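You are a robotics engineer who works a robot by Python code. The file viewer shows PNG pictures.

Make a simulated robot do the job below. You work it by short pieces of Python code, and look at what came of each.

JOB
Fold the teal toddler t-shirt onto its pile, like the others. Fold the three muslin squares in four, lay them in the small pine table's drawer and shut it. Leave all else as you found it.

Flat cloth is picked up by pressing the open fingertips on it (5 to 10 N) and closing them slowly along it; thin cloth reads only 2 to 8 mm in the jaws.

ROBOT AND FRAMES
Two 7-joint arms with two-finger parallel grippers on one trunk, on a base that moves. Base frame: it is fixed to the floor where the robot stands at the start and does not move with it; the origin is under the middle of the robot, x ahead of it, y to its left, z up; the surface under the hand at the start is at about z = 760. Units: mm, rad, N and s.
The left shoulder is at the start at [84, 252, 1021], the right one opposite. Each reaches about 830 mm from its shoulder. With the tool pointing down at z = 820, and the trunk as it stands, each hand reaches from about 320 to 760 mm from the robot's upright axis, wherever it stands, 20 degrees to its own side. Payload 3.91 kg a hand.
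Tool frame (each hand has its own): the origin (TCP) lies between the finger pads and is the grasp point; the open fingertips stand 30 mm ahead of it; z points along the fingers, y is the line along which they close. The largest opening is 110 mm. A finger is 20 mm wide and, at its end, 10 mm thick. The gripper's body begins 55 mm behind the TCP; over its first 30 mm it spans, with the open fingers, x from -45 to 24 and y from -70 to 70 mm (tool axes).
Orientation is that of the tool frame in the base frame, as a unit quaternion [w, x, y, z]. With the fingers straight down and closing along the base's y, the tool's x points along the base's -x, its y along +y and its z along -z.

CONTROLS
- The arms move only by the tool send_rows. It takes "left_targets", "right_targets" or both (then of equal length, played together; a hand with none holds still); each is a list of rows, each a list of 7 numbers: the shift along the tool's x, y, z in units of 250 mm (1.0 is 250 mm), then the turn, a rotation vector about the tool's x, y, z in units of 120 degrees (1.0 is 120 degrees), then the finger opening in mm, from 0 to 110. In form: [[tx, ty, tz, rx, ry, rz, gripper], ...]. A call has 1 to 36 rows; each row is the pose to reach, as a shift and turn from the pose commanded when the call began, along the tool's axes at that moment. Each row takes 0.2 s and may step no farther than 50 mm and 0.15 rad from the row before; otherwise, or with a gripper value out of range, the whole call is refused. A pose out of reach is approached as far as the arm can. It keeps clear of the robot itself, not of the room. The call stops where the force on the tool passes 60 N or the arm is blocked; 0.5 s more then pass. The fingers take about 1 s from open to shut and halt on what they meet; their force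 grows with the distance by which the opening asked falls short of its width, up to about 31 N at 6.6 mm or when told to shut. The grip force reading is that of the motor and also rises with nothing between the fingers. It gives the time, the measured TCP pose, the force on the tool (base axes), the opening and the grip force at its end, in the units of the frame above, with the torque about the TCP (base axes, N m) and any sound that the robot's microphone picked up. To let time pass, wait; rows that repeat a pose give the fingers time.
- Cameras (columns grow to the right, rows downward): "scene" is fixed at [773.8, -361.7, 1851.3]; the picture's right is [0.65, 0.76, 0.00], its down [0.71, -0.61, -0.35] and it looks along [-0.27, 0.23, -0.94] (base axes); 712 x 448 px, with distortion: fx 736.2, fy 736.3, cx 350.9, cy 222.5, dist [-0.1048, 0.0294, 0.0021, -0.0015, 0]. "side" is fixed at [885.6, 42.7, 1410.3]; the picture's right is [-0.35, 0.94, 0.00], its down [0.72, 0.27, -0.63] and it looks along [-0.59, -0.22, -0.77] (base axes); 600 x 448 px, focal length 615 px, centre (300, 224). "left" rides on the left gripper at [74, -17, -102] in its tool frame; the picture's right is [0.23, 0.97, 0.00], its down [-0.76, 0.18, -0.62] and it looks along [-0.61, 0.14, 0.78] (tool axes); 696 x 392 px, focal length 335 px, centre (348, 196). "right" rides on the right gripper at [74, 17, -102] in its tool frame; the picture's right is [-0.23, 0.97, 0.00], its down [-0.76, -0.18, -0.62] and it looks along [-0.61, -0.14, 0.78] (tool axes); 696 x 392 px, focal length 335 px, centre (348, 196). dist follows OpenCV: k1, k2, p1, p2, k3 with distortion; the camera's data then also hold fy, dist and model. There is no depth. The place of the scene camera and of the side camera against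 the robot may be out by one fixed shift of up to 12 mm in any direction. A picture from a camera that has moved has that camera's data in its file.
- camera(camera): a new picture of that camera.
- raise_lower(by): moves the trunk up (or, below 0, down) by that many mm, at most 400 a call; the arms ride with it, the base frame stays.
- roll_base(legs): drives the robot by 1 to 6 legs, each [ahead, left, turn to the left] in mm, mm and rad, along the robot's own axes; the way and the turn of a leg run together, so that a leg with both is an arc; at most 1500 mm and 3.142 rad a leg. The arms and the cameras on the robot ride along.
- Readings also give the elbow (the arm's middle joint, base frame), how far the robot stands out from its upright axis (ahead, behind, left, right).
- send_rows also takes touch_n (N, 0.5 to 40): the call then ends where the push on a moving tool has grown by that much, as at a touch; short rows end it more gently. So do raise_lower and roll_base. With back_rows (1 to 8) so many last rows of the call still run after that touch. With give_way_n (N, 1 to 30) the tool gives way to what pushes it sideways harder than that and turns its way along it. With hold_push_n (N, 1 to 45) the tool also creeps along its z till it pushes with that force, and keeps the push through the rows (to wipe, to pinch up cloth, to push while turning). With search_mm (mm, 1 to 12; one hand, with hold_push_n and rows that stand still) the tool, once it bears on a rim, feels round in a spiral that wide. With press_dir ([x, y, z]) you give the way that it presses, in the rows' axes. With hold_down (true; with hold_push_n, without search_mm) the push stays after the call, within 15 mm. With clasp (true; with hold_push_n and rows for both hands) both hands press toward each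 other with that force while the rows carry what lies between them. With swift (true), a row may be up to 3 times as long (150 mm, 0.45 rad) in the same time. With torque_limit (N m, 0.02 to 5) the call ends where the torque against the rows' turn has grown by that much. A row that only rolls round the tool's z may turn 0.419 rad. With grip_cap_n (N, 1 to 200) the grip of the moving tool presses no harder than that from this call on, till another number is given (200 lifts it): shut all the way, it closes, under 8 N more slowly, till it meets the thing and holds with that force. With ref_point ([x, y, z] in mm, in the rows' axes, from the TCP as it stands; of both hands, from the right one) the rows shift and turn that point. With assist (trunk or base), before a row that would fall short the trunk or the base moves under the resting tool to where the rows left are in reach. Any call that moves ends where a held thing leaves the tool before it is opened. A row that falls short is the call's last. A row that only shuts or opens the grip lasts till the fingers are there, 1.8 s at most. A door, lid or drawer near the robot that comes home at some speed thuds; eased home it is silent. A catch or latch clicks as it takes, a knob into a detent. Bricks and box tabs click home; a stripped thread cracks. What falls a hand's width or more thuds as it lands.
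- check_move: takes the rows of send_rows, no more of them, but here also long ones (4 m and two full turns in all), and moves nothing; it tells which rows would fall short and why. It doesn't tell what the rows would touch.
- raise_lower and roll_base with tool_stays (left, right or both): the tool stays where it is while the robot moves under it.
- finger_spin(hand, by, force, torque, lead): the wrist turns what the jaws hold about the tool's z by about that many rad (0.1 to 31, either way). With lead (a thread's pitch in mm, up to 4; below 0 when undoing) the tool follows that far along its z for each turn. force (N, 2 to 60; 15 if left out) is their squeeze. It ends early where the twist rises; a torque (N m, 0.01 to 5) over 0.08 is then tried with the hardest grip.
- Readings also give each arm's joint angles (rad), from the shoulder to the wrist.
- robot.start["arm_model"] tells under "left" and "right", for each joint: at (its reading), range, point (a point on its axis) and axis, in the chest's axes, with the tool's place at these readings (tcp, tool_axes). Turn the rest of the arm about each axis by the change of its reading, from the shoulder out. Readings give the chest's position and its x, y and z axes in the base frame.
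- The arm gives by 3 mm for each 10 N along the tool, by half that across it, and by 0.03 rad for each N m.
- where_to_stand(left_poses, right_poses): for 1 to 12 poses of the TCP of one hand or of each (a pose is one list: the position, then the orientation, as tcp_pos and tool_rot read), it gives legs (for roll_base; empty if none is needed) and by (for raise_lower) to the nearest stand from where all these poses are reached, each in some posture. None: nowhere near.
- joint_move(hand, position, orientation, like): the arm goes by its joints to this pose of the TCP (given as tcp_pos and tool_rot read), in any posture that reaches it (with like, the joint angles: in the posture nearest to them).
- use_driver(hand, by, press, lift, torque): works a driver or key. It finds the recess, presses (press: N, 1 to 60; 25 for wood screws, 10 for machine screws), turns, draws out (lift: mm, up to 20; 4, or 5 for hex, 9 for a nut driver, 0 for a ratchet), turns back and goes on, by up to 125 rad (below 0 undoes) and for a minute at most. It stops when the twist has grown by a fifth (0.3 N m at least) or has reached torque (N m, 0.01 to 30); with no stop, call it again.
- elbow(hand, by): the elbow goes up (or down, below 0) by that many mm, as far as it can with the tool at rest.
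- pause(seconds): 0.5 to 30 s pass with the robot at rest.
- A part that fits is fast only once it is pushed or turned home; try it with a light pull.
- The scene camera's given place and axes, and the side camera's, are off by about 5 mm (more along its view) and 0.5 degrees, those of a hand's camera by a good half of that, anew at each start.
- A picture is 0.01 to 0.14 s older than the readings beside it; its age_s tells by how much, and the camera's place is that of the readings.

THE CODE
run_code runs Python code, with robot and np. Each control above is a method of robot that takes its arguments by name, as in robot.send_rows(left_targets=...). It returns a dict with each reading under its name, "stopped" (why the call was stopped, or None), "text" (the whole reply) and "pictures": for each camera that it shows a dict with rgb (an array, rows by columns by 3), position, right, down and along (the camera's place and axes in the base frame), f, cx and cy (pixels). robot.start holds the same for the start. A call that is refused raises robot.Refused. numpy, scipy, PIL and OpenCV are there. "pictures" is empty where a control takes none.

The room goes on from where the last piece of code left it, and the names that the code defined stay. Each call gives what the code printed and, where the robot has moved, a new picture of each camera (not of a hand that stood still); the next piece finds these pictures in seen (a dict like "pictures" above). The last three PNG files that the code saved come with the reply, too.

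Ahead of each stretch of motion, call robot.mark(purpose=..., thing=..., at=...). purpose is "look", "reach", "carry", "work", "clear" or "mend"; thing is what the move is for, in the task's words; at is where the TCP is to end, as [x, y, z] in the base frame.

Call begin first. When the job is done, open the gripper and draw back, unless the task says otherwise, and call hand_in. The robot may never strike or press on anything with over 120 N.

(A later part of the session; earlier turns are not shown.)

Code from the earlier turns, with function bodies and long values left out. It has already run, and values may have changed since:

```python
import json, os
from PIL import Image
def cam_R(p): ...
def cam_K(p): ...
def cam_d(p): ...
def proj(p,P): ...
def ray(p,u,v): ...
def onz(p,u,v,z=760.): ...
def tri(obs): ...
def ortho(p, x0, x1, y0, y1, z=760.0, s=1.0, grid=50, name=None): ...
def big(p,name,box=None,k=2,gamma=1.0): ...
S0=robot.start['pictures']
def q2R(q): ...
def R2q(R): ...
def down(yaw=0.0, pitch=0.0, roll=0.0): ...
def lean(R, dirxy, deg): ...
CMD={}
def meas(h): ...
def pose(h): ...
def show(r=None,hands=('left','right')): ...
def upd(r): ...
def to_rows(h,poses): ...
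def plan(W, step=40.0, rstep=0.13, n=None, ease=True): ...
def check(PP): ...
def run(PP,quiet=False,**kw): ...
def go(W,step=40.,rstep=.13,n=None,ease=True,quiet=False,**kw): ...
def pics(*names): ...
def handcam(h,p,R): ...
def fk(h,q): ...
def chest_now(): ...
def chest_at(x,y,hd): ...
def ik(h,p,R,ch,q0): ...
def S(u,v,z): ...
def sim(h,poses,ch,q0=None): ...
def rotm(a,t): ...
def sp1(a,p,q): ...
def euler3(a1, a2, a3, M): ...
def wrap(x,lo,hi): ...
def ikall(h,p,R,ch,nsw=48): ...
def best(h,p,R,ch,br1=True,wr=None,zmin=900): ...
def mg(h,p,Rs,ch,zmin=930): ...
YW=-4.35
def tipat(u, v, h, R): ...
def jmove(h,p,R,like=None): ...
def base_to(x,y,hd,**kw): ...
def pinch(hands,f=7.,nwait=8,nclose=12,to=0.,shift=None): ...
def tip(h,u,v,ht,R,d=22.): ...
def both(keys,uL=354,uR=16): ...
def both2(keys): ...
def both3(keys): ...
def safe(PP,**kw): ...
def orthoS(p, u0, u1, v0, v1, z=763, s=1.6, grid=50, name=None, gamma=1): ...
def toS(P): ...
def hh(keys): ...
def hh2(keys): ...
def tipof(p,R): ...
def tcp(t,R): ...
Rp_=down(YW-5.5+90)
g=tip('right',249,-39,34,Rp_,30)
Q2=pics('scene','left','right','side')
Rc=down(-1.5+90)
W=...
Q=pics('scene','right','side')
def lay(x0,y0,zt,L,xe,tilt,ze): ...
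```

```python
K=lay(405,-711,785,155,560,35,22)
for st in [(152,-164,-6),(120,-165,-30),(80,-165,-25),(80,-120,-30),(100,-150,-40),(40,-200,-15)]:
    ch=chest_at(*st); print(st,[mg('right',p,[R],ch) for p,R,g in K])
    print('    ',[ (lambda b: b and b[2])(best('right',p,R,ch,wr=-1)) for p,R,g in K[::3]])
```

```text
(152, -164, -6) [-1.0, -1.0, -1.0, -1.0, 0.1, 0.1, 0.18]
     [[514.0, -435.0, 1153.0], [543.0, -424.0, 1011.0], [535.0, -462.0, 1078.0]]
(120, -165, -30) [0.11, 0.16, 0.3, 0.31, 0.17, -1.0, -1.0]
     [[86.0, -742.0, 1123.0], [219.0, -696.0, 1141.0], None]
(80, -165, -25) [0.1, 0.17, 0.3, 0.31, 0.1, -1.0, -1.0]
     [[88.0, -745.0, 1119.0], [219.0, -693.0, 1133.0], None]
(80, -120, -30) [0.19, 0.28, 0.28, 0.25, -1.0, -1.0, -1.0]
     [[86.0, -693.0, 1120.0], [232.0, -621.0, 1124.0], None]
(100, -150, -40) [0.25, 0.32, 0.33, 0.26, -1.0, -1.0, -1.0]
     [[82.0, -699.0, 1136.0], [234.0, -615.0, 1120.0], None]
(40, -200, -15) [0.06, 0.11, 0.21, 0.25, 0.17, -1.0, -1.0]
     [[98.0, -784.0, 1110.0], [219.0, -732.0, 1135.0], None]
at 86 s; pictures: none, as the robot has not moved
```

```python
for tilt in (10,20,28):
  K=lay(405,-711,785,155,560,tilt,22)
  for st in [(140,-150,-35),(150,-165,-30),(160,-165,-35),(150,-150,-27)]:
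    ch=chest_at(*st); print(tilt,st,[mg('right',p,[R],ch) for p,R,g in K],[ (lambda b: b and b[2])(best('right',p,R,ch,wr=-1)) for p,R,g in K[:2]])
```

```text
10 (140, -150, -35) [0.13, 0.22, 0.32, 0.35, 0.45, 0.4, 0.41] [[84.0, -720.0, 1127.0], [98.0, -723.0, 1111.0]]
10 (150, -165, -30) [0.1, 0.14, 0.23, 0.35, 0.37, 0.45, 0.46] [[87.0, -743.0, 1120.0], [101.0, -748.0, 1105.0]]
10 (160, -165, -35) [0.13, 0.17, 0.28, 0.37, 0.41, 0.45, 0.45] [[84.0, -735.0, 1128.0], [99.0, -740.0, 1112.0]]
10 (150, -150, -27) [0.07, 0.12, 0.18, 0.33, 0.35, 0.45, 0.46] [[89.0, -733.0, 1112.0], [102.0, -737.0, 1098.0]]
20 (140, -150, -35) [0.13, 0.22, 0.32, 0.3, 0.3, 0.19, -1.0] [[84.0, -720.0, 1127.0], [98.0, -723.0, 1111.0]]
20 (150, -165, -30) [0.1, 0.14, 0.23, 0.29, 0.35, 0.3, 0.32] [[87.0, -743.0, 1120.0], [101.0, -748.0, 1105.0]]
20 (160, -165, -35) [0.13, 0.17, 0.28, 0.3, 0.34, 0.31, 0.31] [[84.0, -735.0, 1128.0], [99.0, -740.0, 1112.0]]
20 (150, -150, -27) [0.07, 0.12, 0.19, 0.27, 0.34, 0.29, 0.32] [[89.0, -733.0, 1112.0], [102.0, -737.0, 1098.0]]
28 (140, -150, -35) [0.13, 0.22, 0.33, 0.32, 0.26, -1.0, -1.0] [[84.0, -720.0, 1127.0], [98.0, -723.0, 1111.0]]
28 (150, -165, -30) [0.1, 0.14, 0.24, 0.24, 0.24, 0.17, 0.13] [[87.0, -743.0, 1120.0], [101.0, -748.0, 1105.0]]
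28 (160, -165, -35) [0.13, 0.17, 0.29, 0.27, 0.27, 0.1, -1.0] [[84.0, -735.0, 1128.0], [99.0, -740.0, 1112.0]]
28 (150, -150, -27) [0.07, 0.12, 0.2, 0.22, 0.23, 0.18, 0.16] [[89.0, -733.0, 1112.0], [102.0, -737.0, 1098.0]]
at 86 s; pictures: none, as the robot has not moved
```

```python
robot.mark(purpose='carry',thing='teal toddler t-shirt',at=[553,-715,830])
base_to(150,-155,-30)
K=lay(400,-711,785,160,560,22,22)
print(check(plan({'right':K},step=26)))
PP=plan({'right':K[:1]},step=24)
safe(PP)
Q=pics('scene','right','left')
big(Q['right'],'a.png',k=2,gamma=.75)
```

```text
t 88.0 stopped: None base [149.2, -154.2, -0.523] out [620.0, 320.0, 500.0, 530.0] chest [208.2, -188.4, 1030.6]
  left pos [725.7, -294.6, 920.1] z [-0.08 -0.15 -0.99] y [ 0.87 -0.5   0.01] F [-0.1, -0.2, -0.4] w 38.4 g 0.1 elb [681.0, 31.2, 1049.0] q [2.26, 0.64, -1.44, 1.57, 1.74, -1.61, -0.62]
  right pos [428.8, -537.2, 1031.9] z [ 0.   -0.01 -1.  ] y [-0.9   0.43 -0.  ] F [0.1, 0.1, -0.1] w 7.5 g 17.8 elb [199.0, -716.2, 1120.9] q [2.56, 0.77, -1.39, 1.96, 2.0, -1.87, -0.37]
every row is in reach
t 91.6 stopped: None base [149.2, -154.2, -0.523] out [620.0, 320.0, 500.0, 600.0] chest [208.0, -188.7, 1030.5]
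  right pos [378.5, -710.4, 1017.2] z [-0.  0. -1.] y [-1.    0.03  0.  ] F [0.0, 0.0, -0.3] w 7.4 g 16.8 elb [98.0, -743.0, 1083.1] q [2.52, 1.1, -1.44, 1.78, 1.83, -1.96, -1.32]
   right joints allow a turn about the tool's z of: [4.363, -1.571]
at 93 s; pictures: scene, right, left, side, a.png
```

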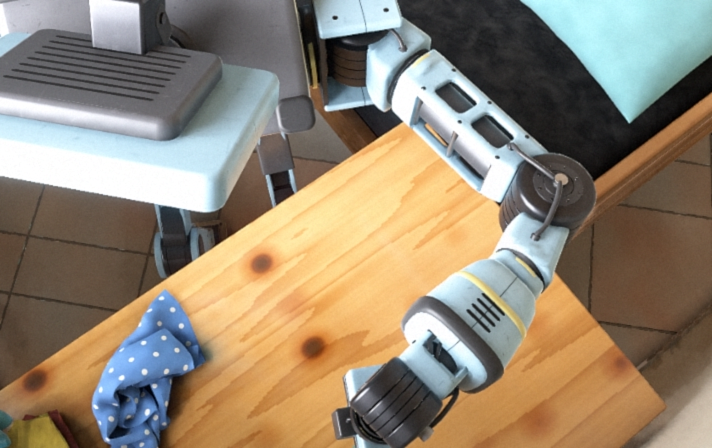

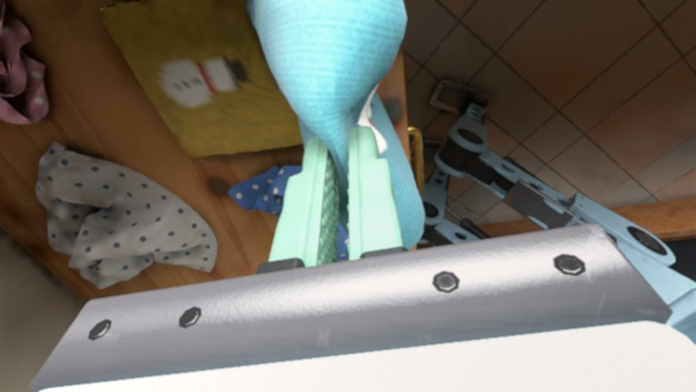

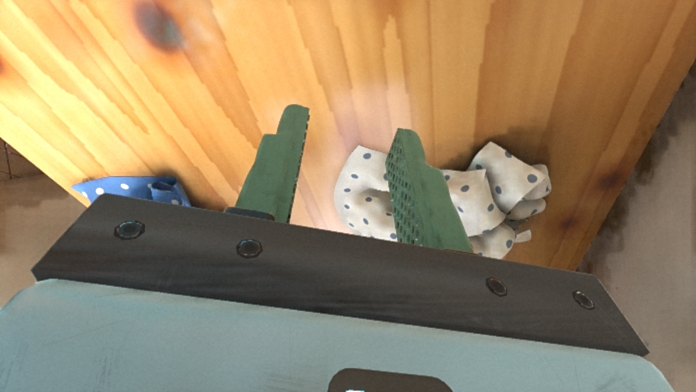

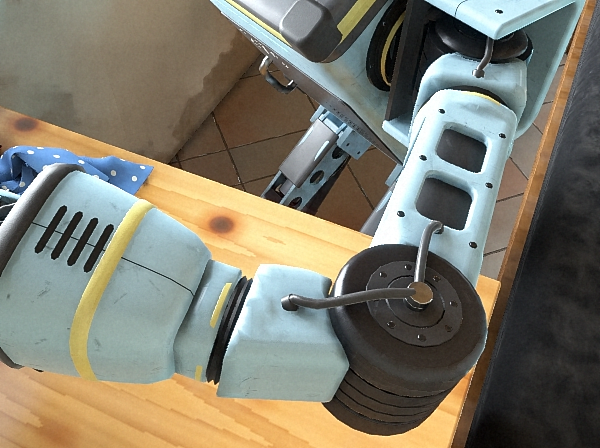

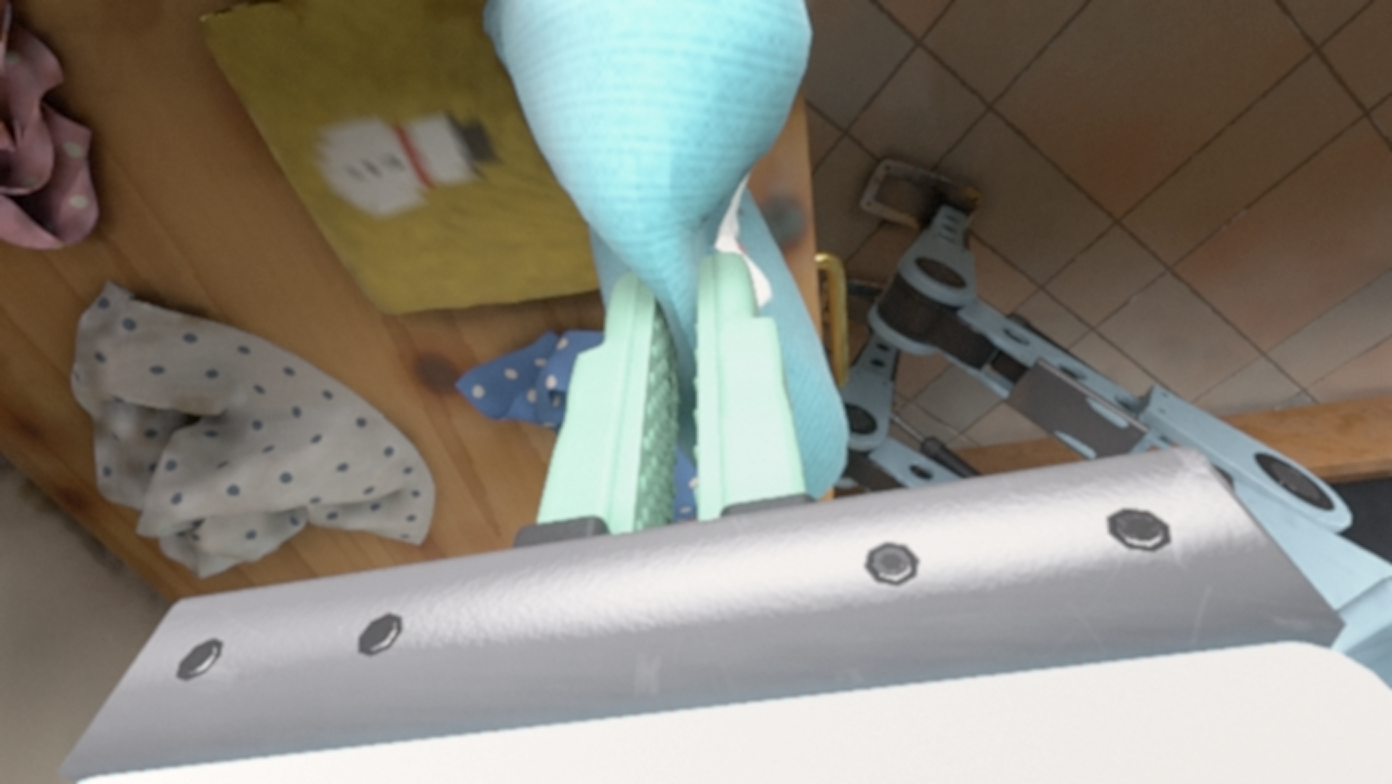

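```python
def lay2(keys,y0=-711):
    K=[]
    for x,hh_,t in keys:
        R=lean(Rc,[-1,0],t); K.append((tcp([x,y0-(x-400)*.026,785+hh_],R),R,0))
    return K
for t0_ in (15,10,5,0):
    K=lay2([(362,168,t0_*.7),(364,148,t0_),(405,138,max(t0_,10)),(465,116,16),(520,78,20),(552,42,22),(561,22,22)])
    c=check(plan({'right':K},step=22)); print(t0_,c)
    if 'every row' in c: break
safe(plan({'right':K[:4]},step=20))
Q=pics('scene','right')
big(Q['right'],'a.png',k=2,gamma=.75); big(Q['scene'],'b.png',box=(0,330,180,448),k=5)
```

```text
15 every row is in reach
t 95.2 stopped: None base [149.2, -154.2, -0.523] out [660.0, 320.0, 500.0, 530.0] chest [207.8, -188.7, 1030.5]
  right pos [472.9, -712.7, 930.0] z [-0.27  0.   -0.96] y [-0.96  0.03  0.27] F [-0.1, -0.1, -0.2] w 7.3 g 16.6 elb [217.2, -716.9, 1094.0] q [2.48, 0.74, -1.78, 1.39, 1.83, -1.88, -1.43]
   right joints allow a turn about the tool's z of: [4.538, -1.571]
at 95 s; pictures: scene, right, side, a.png, b.png
```

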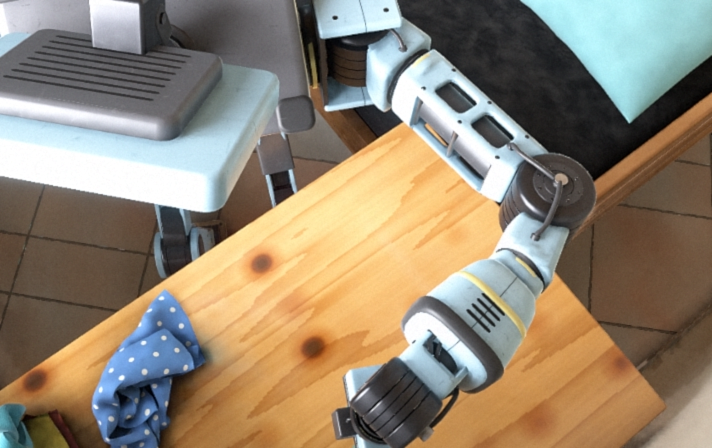

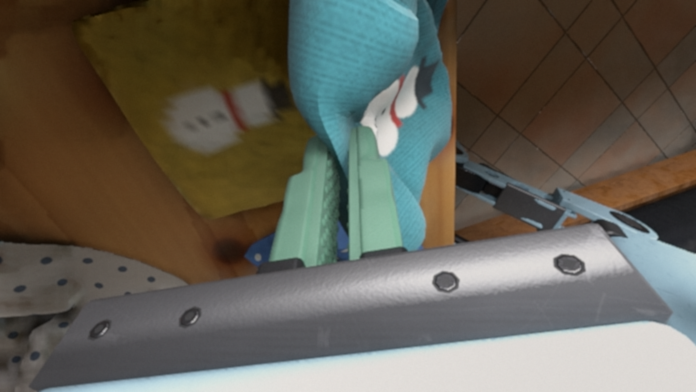

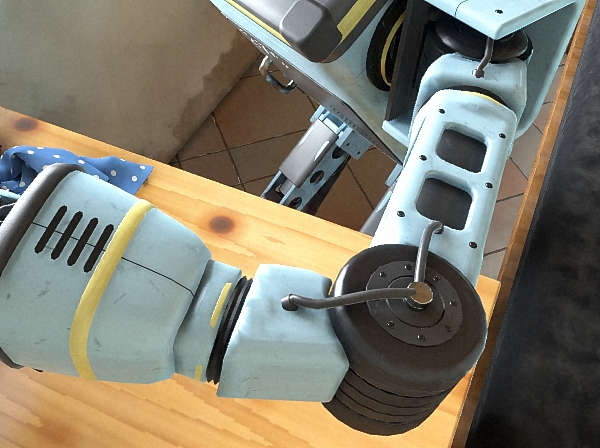

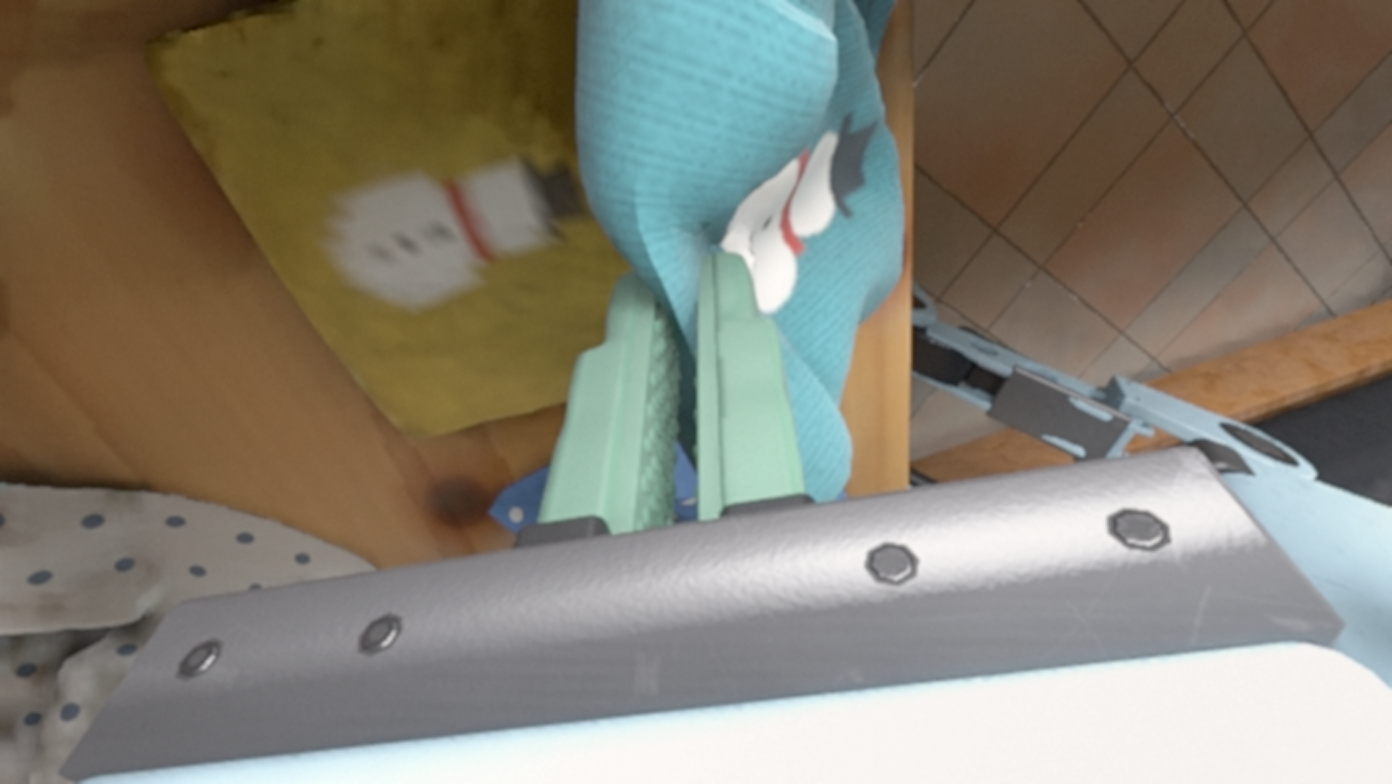

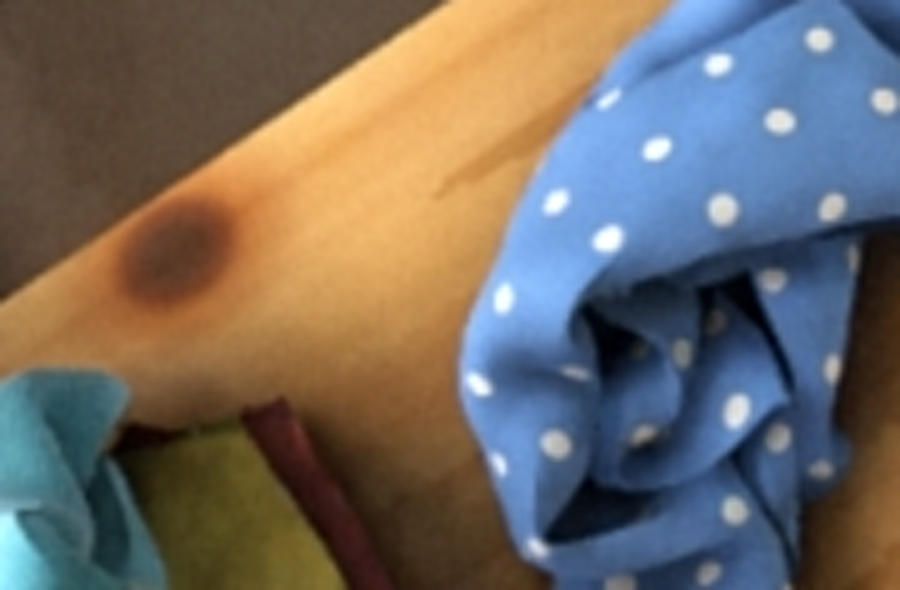

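```python
safe(plan({'right':K[4:]},step=18))
Q=pics('scene','right')
big(Q['right'],'a.png',k=2,gamma=.75); big(Q['scene'],'b.png',box=(0,330,180,448),k=5)
```

```text
t 97.6 stopped: None base [149.1, -154.2, -0.523] out [770.0, 320.0, 500.0, 390.0] chest [207.7, -188.3, 1030.6]
  right pos [572.5, -714.6, 836.0] z [-0.38 -0.   -0.93] y [-0.93  0.03  0.38] F [-0.6, -0.5, 3.7] w 7.5 g 18.0 elb [346.8, -634.9, 1037.9] q [2.26, 0.28, -1.89, 0.66, 1.79, -1.84, -1.72]
   right joints allow a turn about the tool's z of: [4.712, -1.222]
at 98 s; pictures: scene, right, side, a.png, b.png
```

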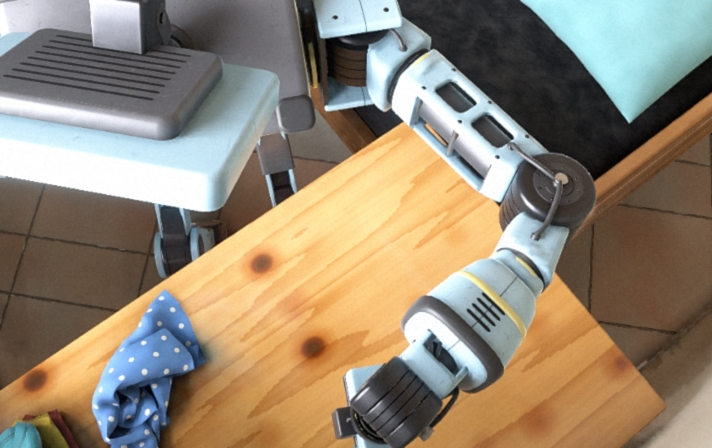

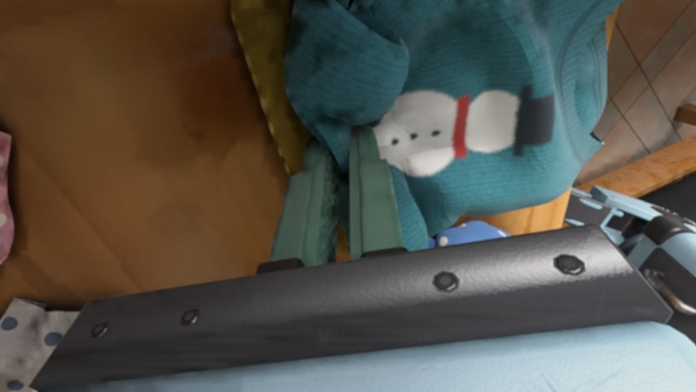

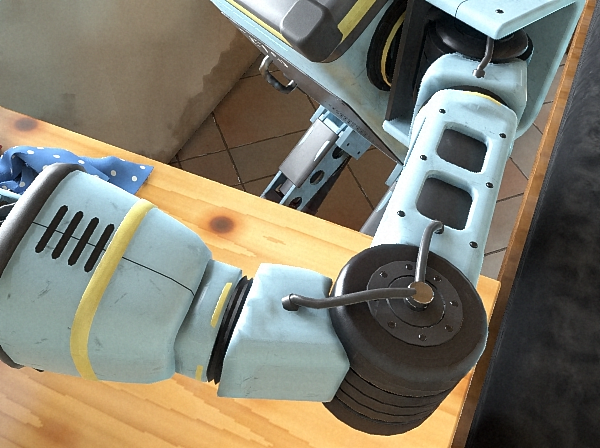

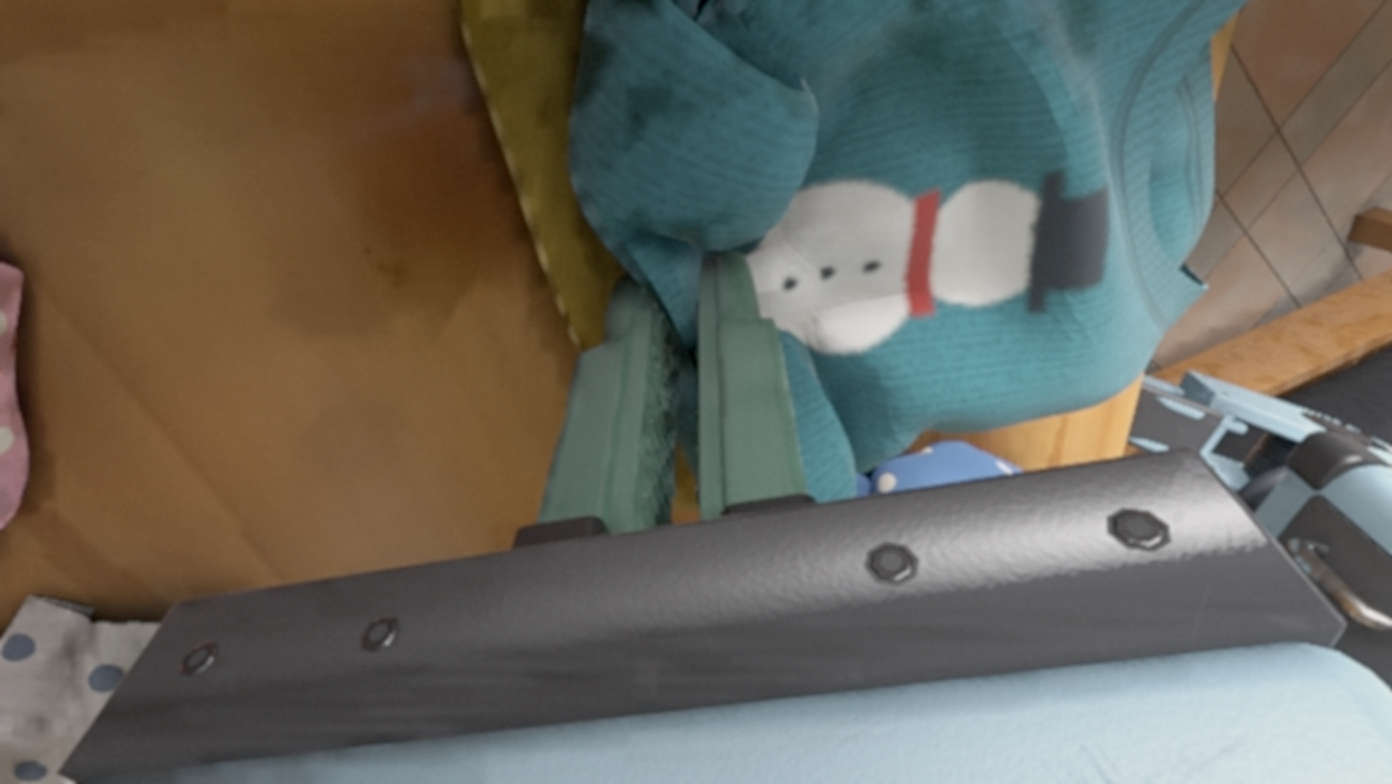

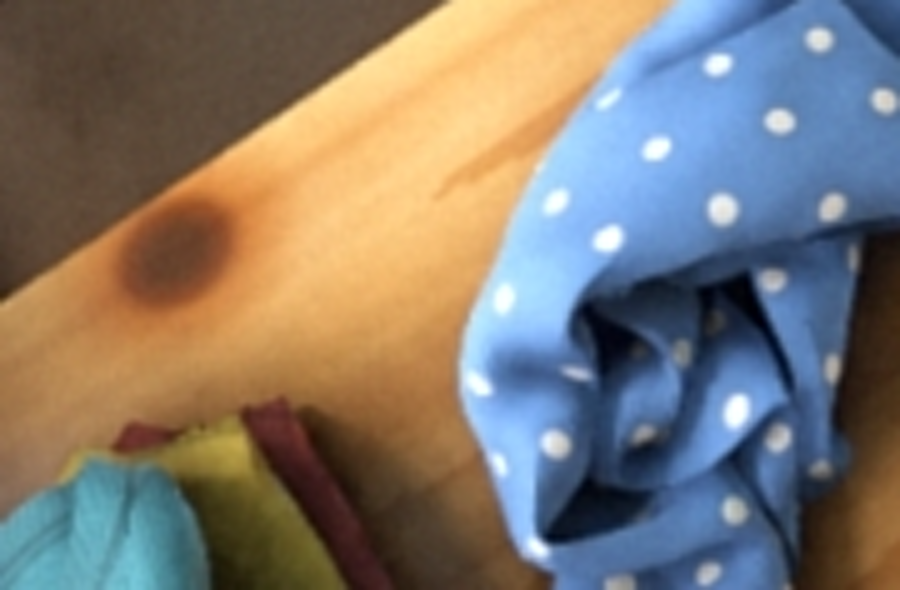

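```python
p,R=meas('right'); t=tipof(p,R); CMD.pop('right',None)
R1=lean(Rc,[-1,0],14); R2=lean(Rc,[-1,0],5)
robot.mark(purpose='clear',thing='teal toddler t-shirt',at=[500,-690,1020])
W={'right':[(tcp(t+[12,0,6],R1),R1,26),(tcp(t+[32,0,8],R2),R2,30),(tcp(t+[52,0,10],Rc),Rc,32),(tcp(t+[55,0,60],Rc),Rc,50)]}
if safe(plan(W,step=12,ease=False),quiet=True):
    Rl=down(30)
    safe(plan({'right':[([560,-705,950],down(70),90),([470,-690,1010],down(12,-8),110)]},step=38))
Q=pics('scene','right')
big(Q['right'],'a.png',k=2,gamma=.7); big(Q['scene'],'b.png',box=(0,330,180,448),k=5)
```

```text
t 103.3 stopped: None base [149.2, -154.2, -0.523] out [620.0, 320.0, 500.0, 530.0] chest [207.9, -188.8, 1030.1]
  right pos [468.7, -690.8, 1008.2] z [-0.13 -0.03 -0.99] y [-0.21  0.98 -0.  ] F [0.1, 0.0, 0.1] w 109.6 g 0.0 elb [189.2, -706.8, 1153.0] q [2.75, 0.75, -1.91, 1.48, 1.97, -1.81, -0.05]
   right joints allow a turn about the tool's z of: [3.142, -2.967]
at 103 s; pictures: scene, right, side, a.png, b.png
```

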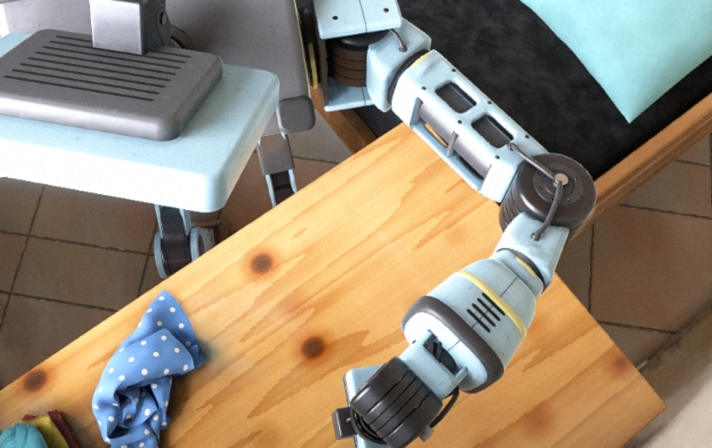

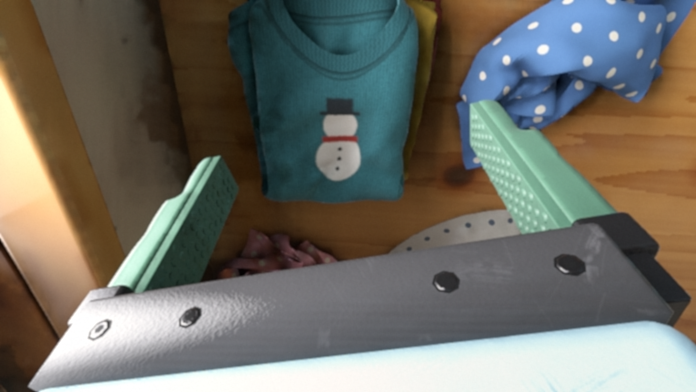

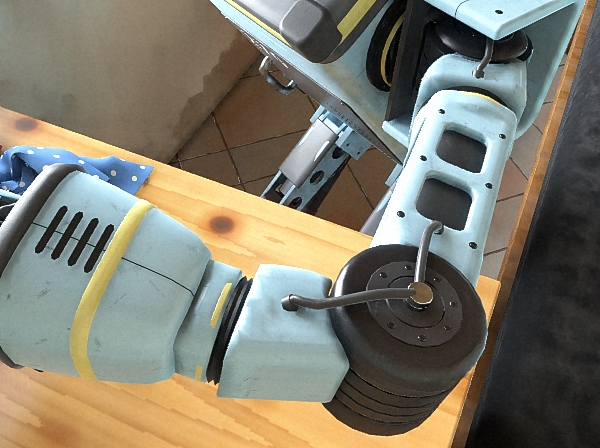

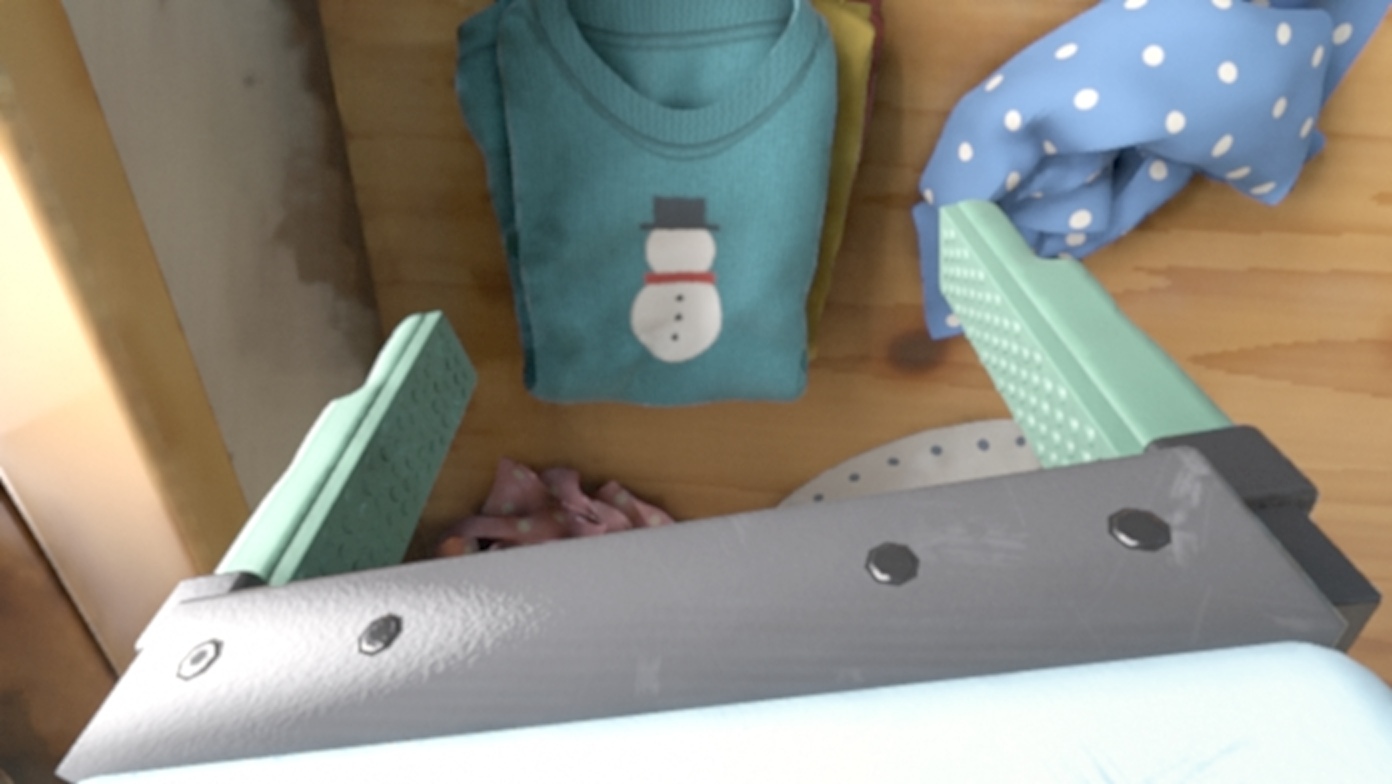

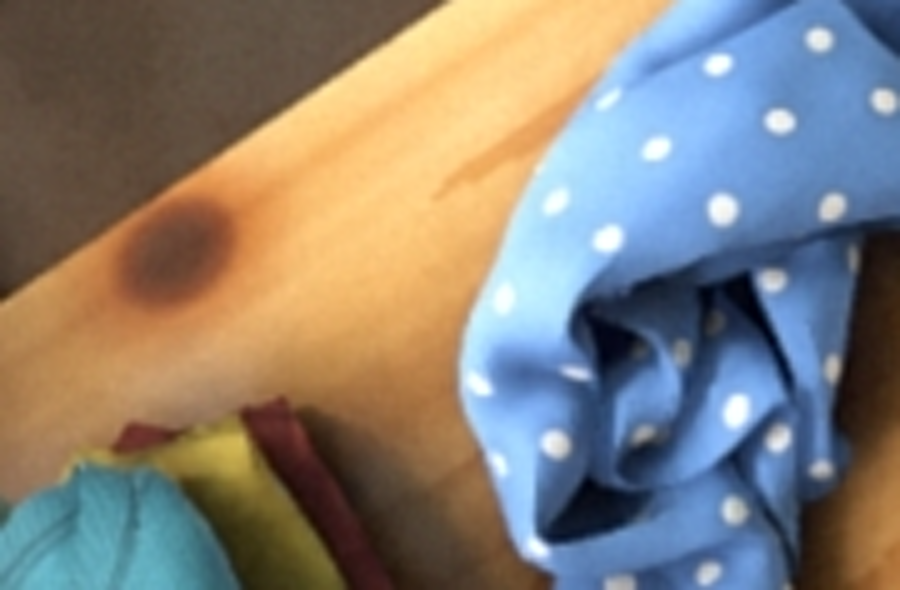

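```python
T1=Q['right']
def pj(u,v,z): return onz(T1,u/2,v/2,z)
for z in (795,805,815,825,835):
    print(z,'len',np.linalg.norm(pj(679,198,z)-pj(675,362,z)).round(1),'belly',np.linalg.norm(pj(631,322,z)-pj(722,322,z)).round(1),'brim',np.linalg.norm(pj(640,226,z)-pj(719,227,z)).round(1))
l=S0['scene']
im=orthoS(S0['scene'],200,330,-45,45,z=765,s=8,grid=10); 
a=ortho(T1,330,650,-880,-560,z=812,s=2.6); b=ortho(Q['scene'],330,650,-880,-560,z=812,s=2.6)
Image.fromarray((255*(np.hstack([a,b])/255.)**.7).astype(np.uint8)).save('a.png'); Image.fromarray(im).save('b.png')
```

```text
795 len 89.8 belly 48.5 brim 38.9
805 len 87.0 belly 47.0 brim 37.7
815 len 84.2 belly 45.5 brim 36.5
825 len 81.5 belly 44.0 brim 35.3
835 len 78.7 belly 42.5 brim 34.1
at 103 s; pictures: a.png, b.png
```

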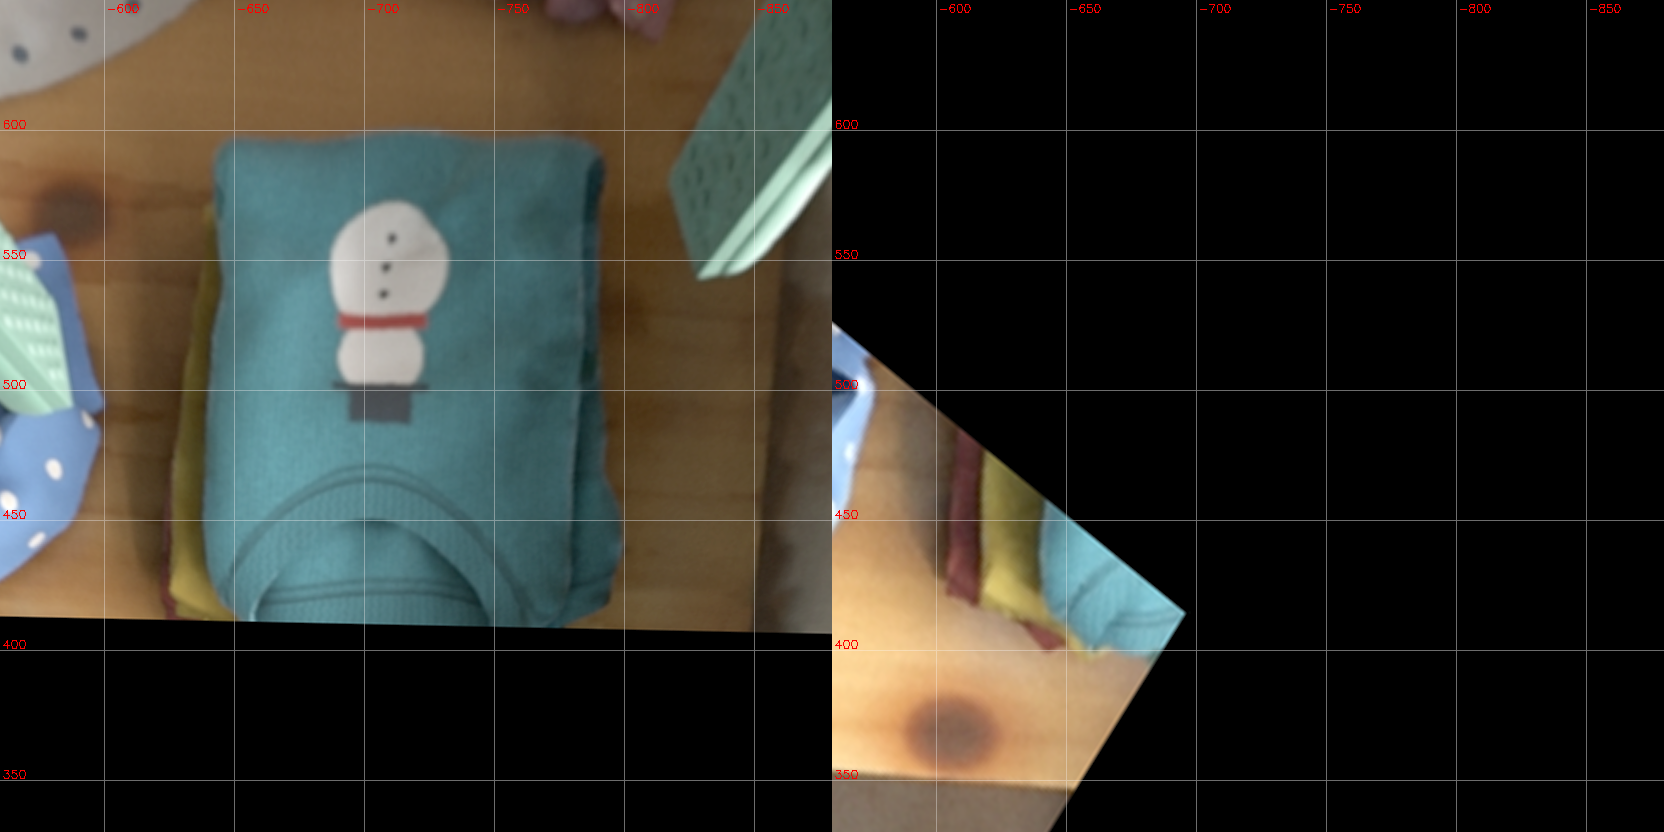

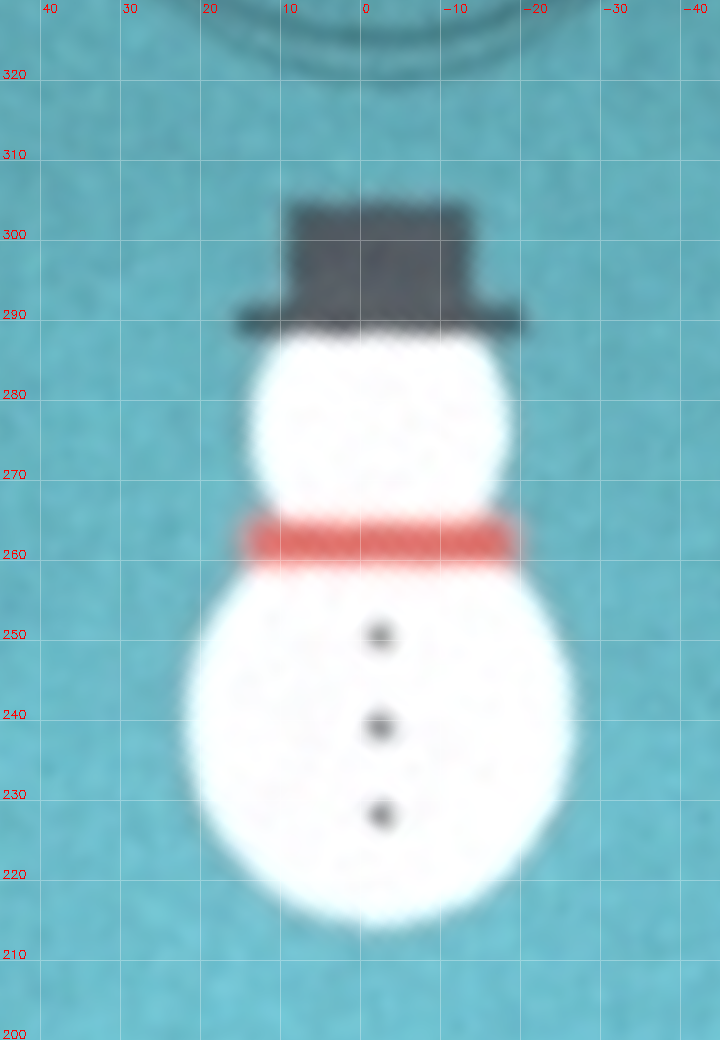

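```python
print(sorted(os.listdir('pics'))[-12:])
big(Q['scene'],'a.png',box=(70,275,230,448),k=6)
big(S0['side'],'b.png',box=(0,130,170,245),k=7)
big(T1,'c.png',box=(440,0,696,190),k=5,gamma=.85)
```

```text
['176_scene.json', '176_scene.png', '177_right.json', '177_right.png', '178_left.json', '178_left.png', '178_right.json', '178_right.png', '178_scene.json', '178_scene.png', '178_side.json', '178_side.png']
at 103 s; pictures: a.png, b.png, c.png
```

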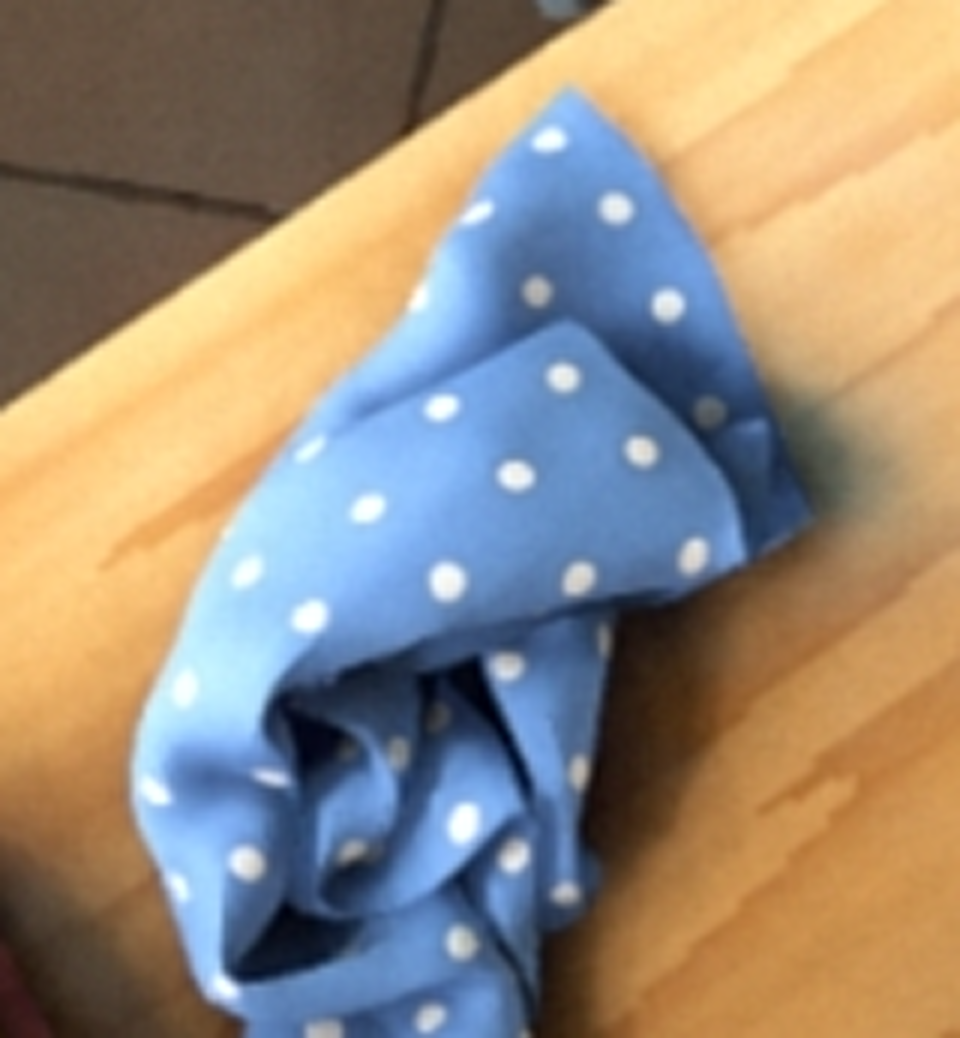

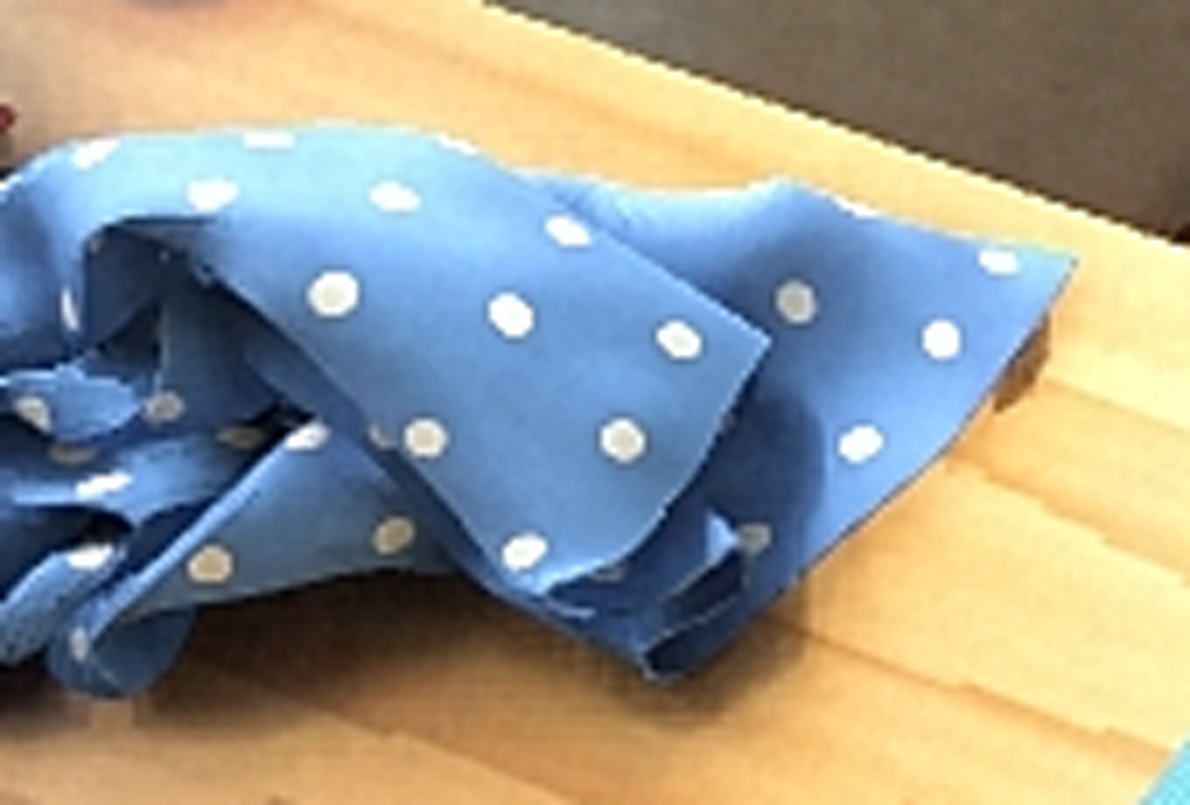

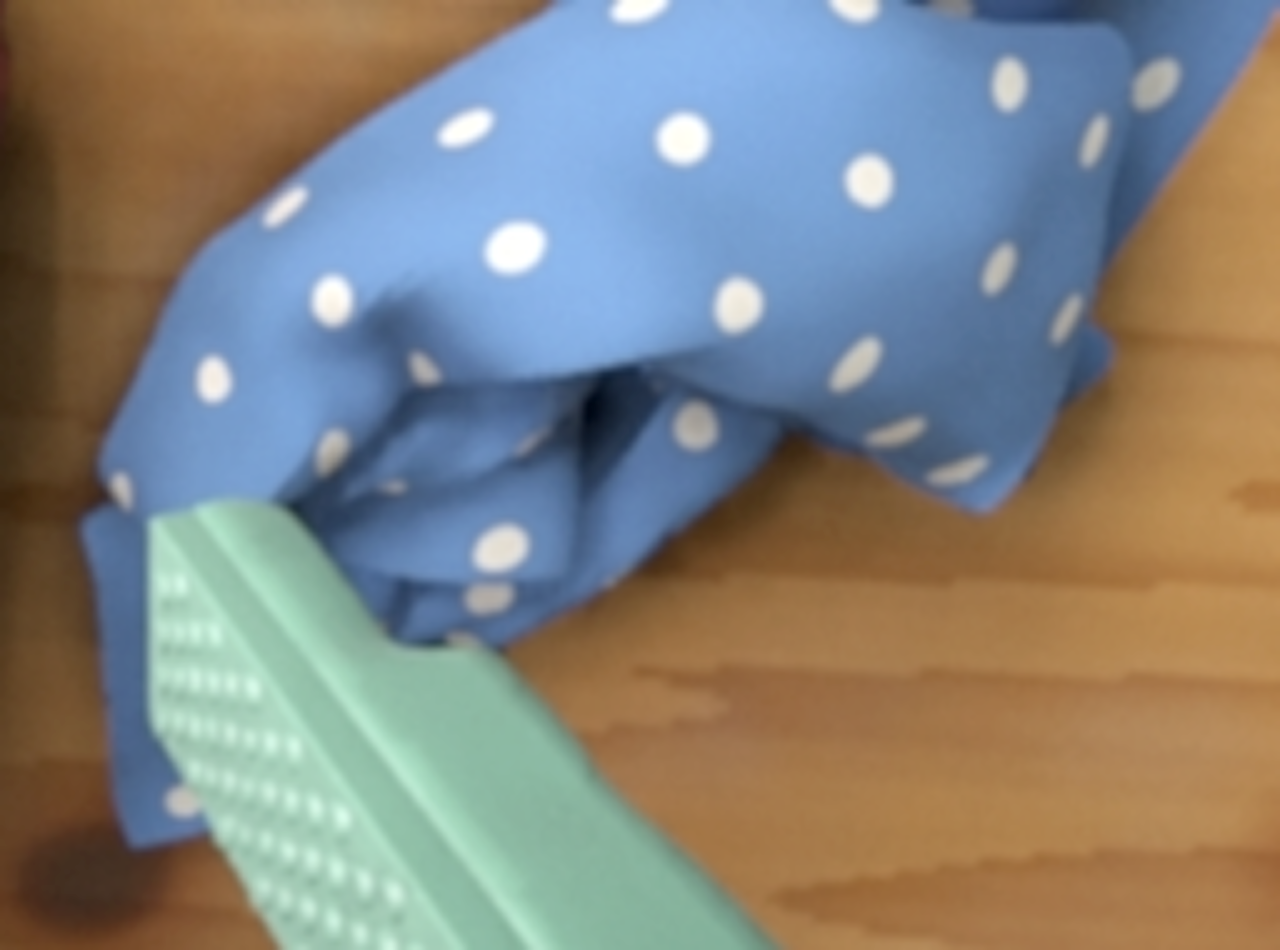

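```python
sc=Q['scene']; sd=pics('side')['side']
def A_(x,y): return (70+x/6-.42,275+y/6-.42)
def B_(x,y): return (x/7-.43,130+y/7-.43)
def C_(x,y): return (440+x/5-.4,y/5-.4)
sd0=S0['side']; sc0=S0['scene']
big(sc0,'a.png',box=(70,275,230,448),k=6)
for nm,a,b in [('A',(568,84),(1077,260)),('B',(568,320),(770,341)),('dotB',(563,378),(678,340)),('dotB2',(641,451),(622,440)),('dotB3',(515,475),(511,315)),('dotB4',(441,406),(567,231)),('dotA',(548,140),(997,262)),('dotA2',(616,208),(941,339)),('dotA3',(537,291),(796,302)),('dotA4',(668,304),(860,443)),('fold',(812,520),(655,682))]:
    X,e=tri([(sc,*A_(*a)),(sd0,*B_(*b))]); print(nm,X.round(),e)
for nm,a,c in [('dotB',(563,378),(1009,83)),('dotB3',(515,475),(869,181)),('big',(447,580),(738,305))]:
    X,e=tri([(sc,*A_(*a)),(T1,*C_(*c))]); print(nm,X.round(),e)
print('C',onz(T1,*C_(132,850),762))
big(sd,'b.png',box=(0,130,170,245),k=7)
```

```text
A [ 359. -385.  760.] [array([ 0., -0.]), array([-0. ,  0.1])]
B [ 415. -420.  778.] [array([0. , 0.1]), array([ 0.1, -0. ])]
dotB [ 430. -429.  789.] [array([0. , 0.1]), array([ 0.1, -0. ])]
dotB2 [ 457. -425.  789.] [array([ 0., -0.]), array([0., 0.])]
dotB3 [ 447. -451.  805.] [array([0.1, 0.3]), array([ 0.2, -0.1])]
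dotB4 [ 422. -455.  803.] [array([0.1, 0.5]), array([ 0.5, -0.3])]
dotA [ 369. -397.  765.] [array([-0. , -0.1]), array([-0.1,  0.1])]
dotA2 [ 396. -394.  769.] [array([-0. , -0.3]), array([-0.2,  0.2])]
dotA3 [ 404. -422.  777.] [array([-0. , -0.2]), array([-0.1,  0.1])]
dotA4 [ 423. -399.  763.] [array([-0. , -0.2]), array([-0.2,  0.2])]
fold [ 490. -404.  762.] [array([0. , 0.1]), array([ 0.1, -0. ])]
dotB [ 426. -432.  769.] [array([0.5, 2.1]), array([ 3.5, -3.5])]
dotB3 [ 441. -455.  776.] [array([0.4, 2.4]), array([ 3.9, -3.7])]
big [ 458. -482.  795.] [array([0.3, 3.4]), array([ 5.3, -4.8])]
C [ 585.58986877 -563.16297967  762.        ]
at 103 s; pictures: a.png, b.png
```

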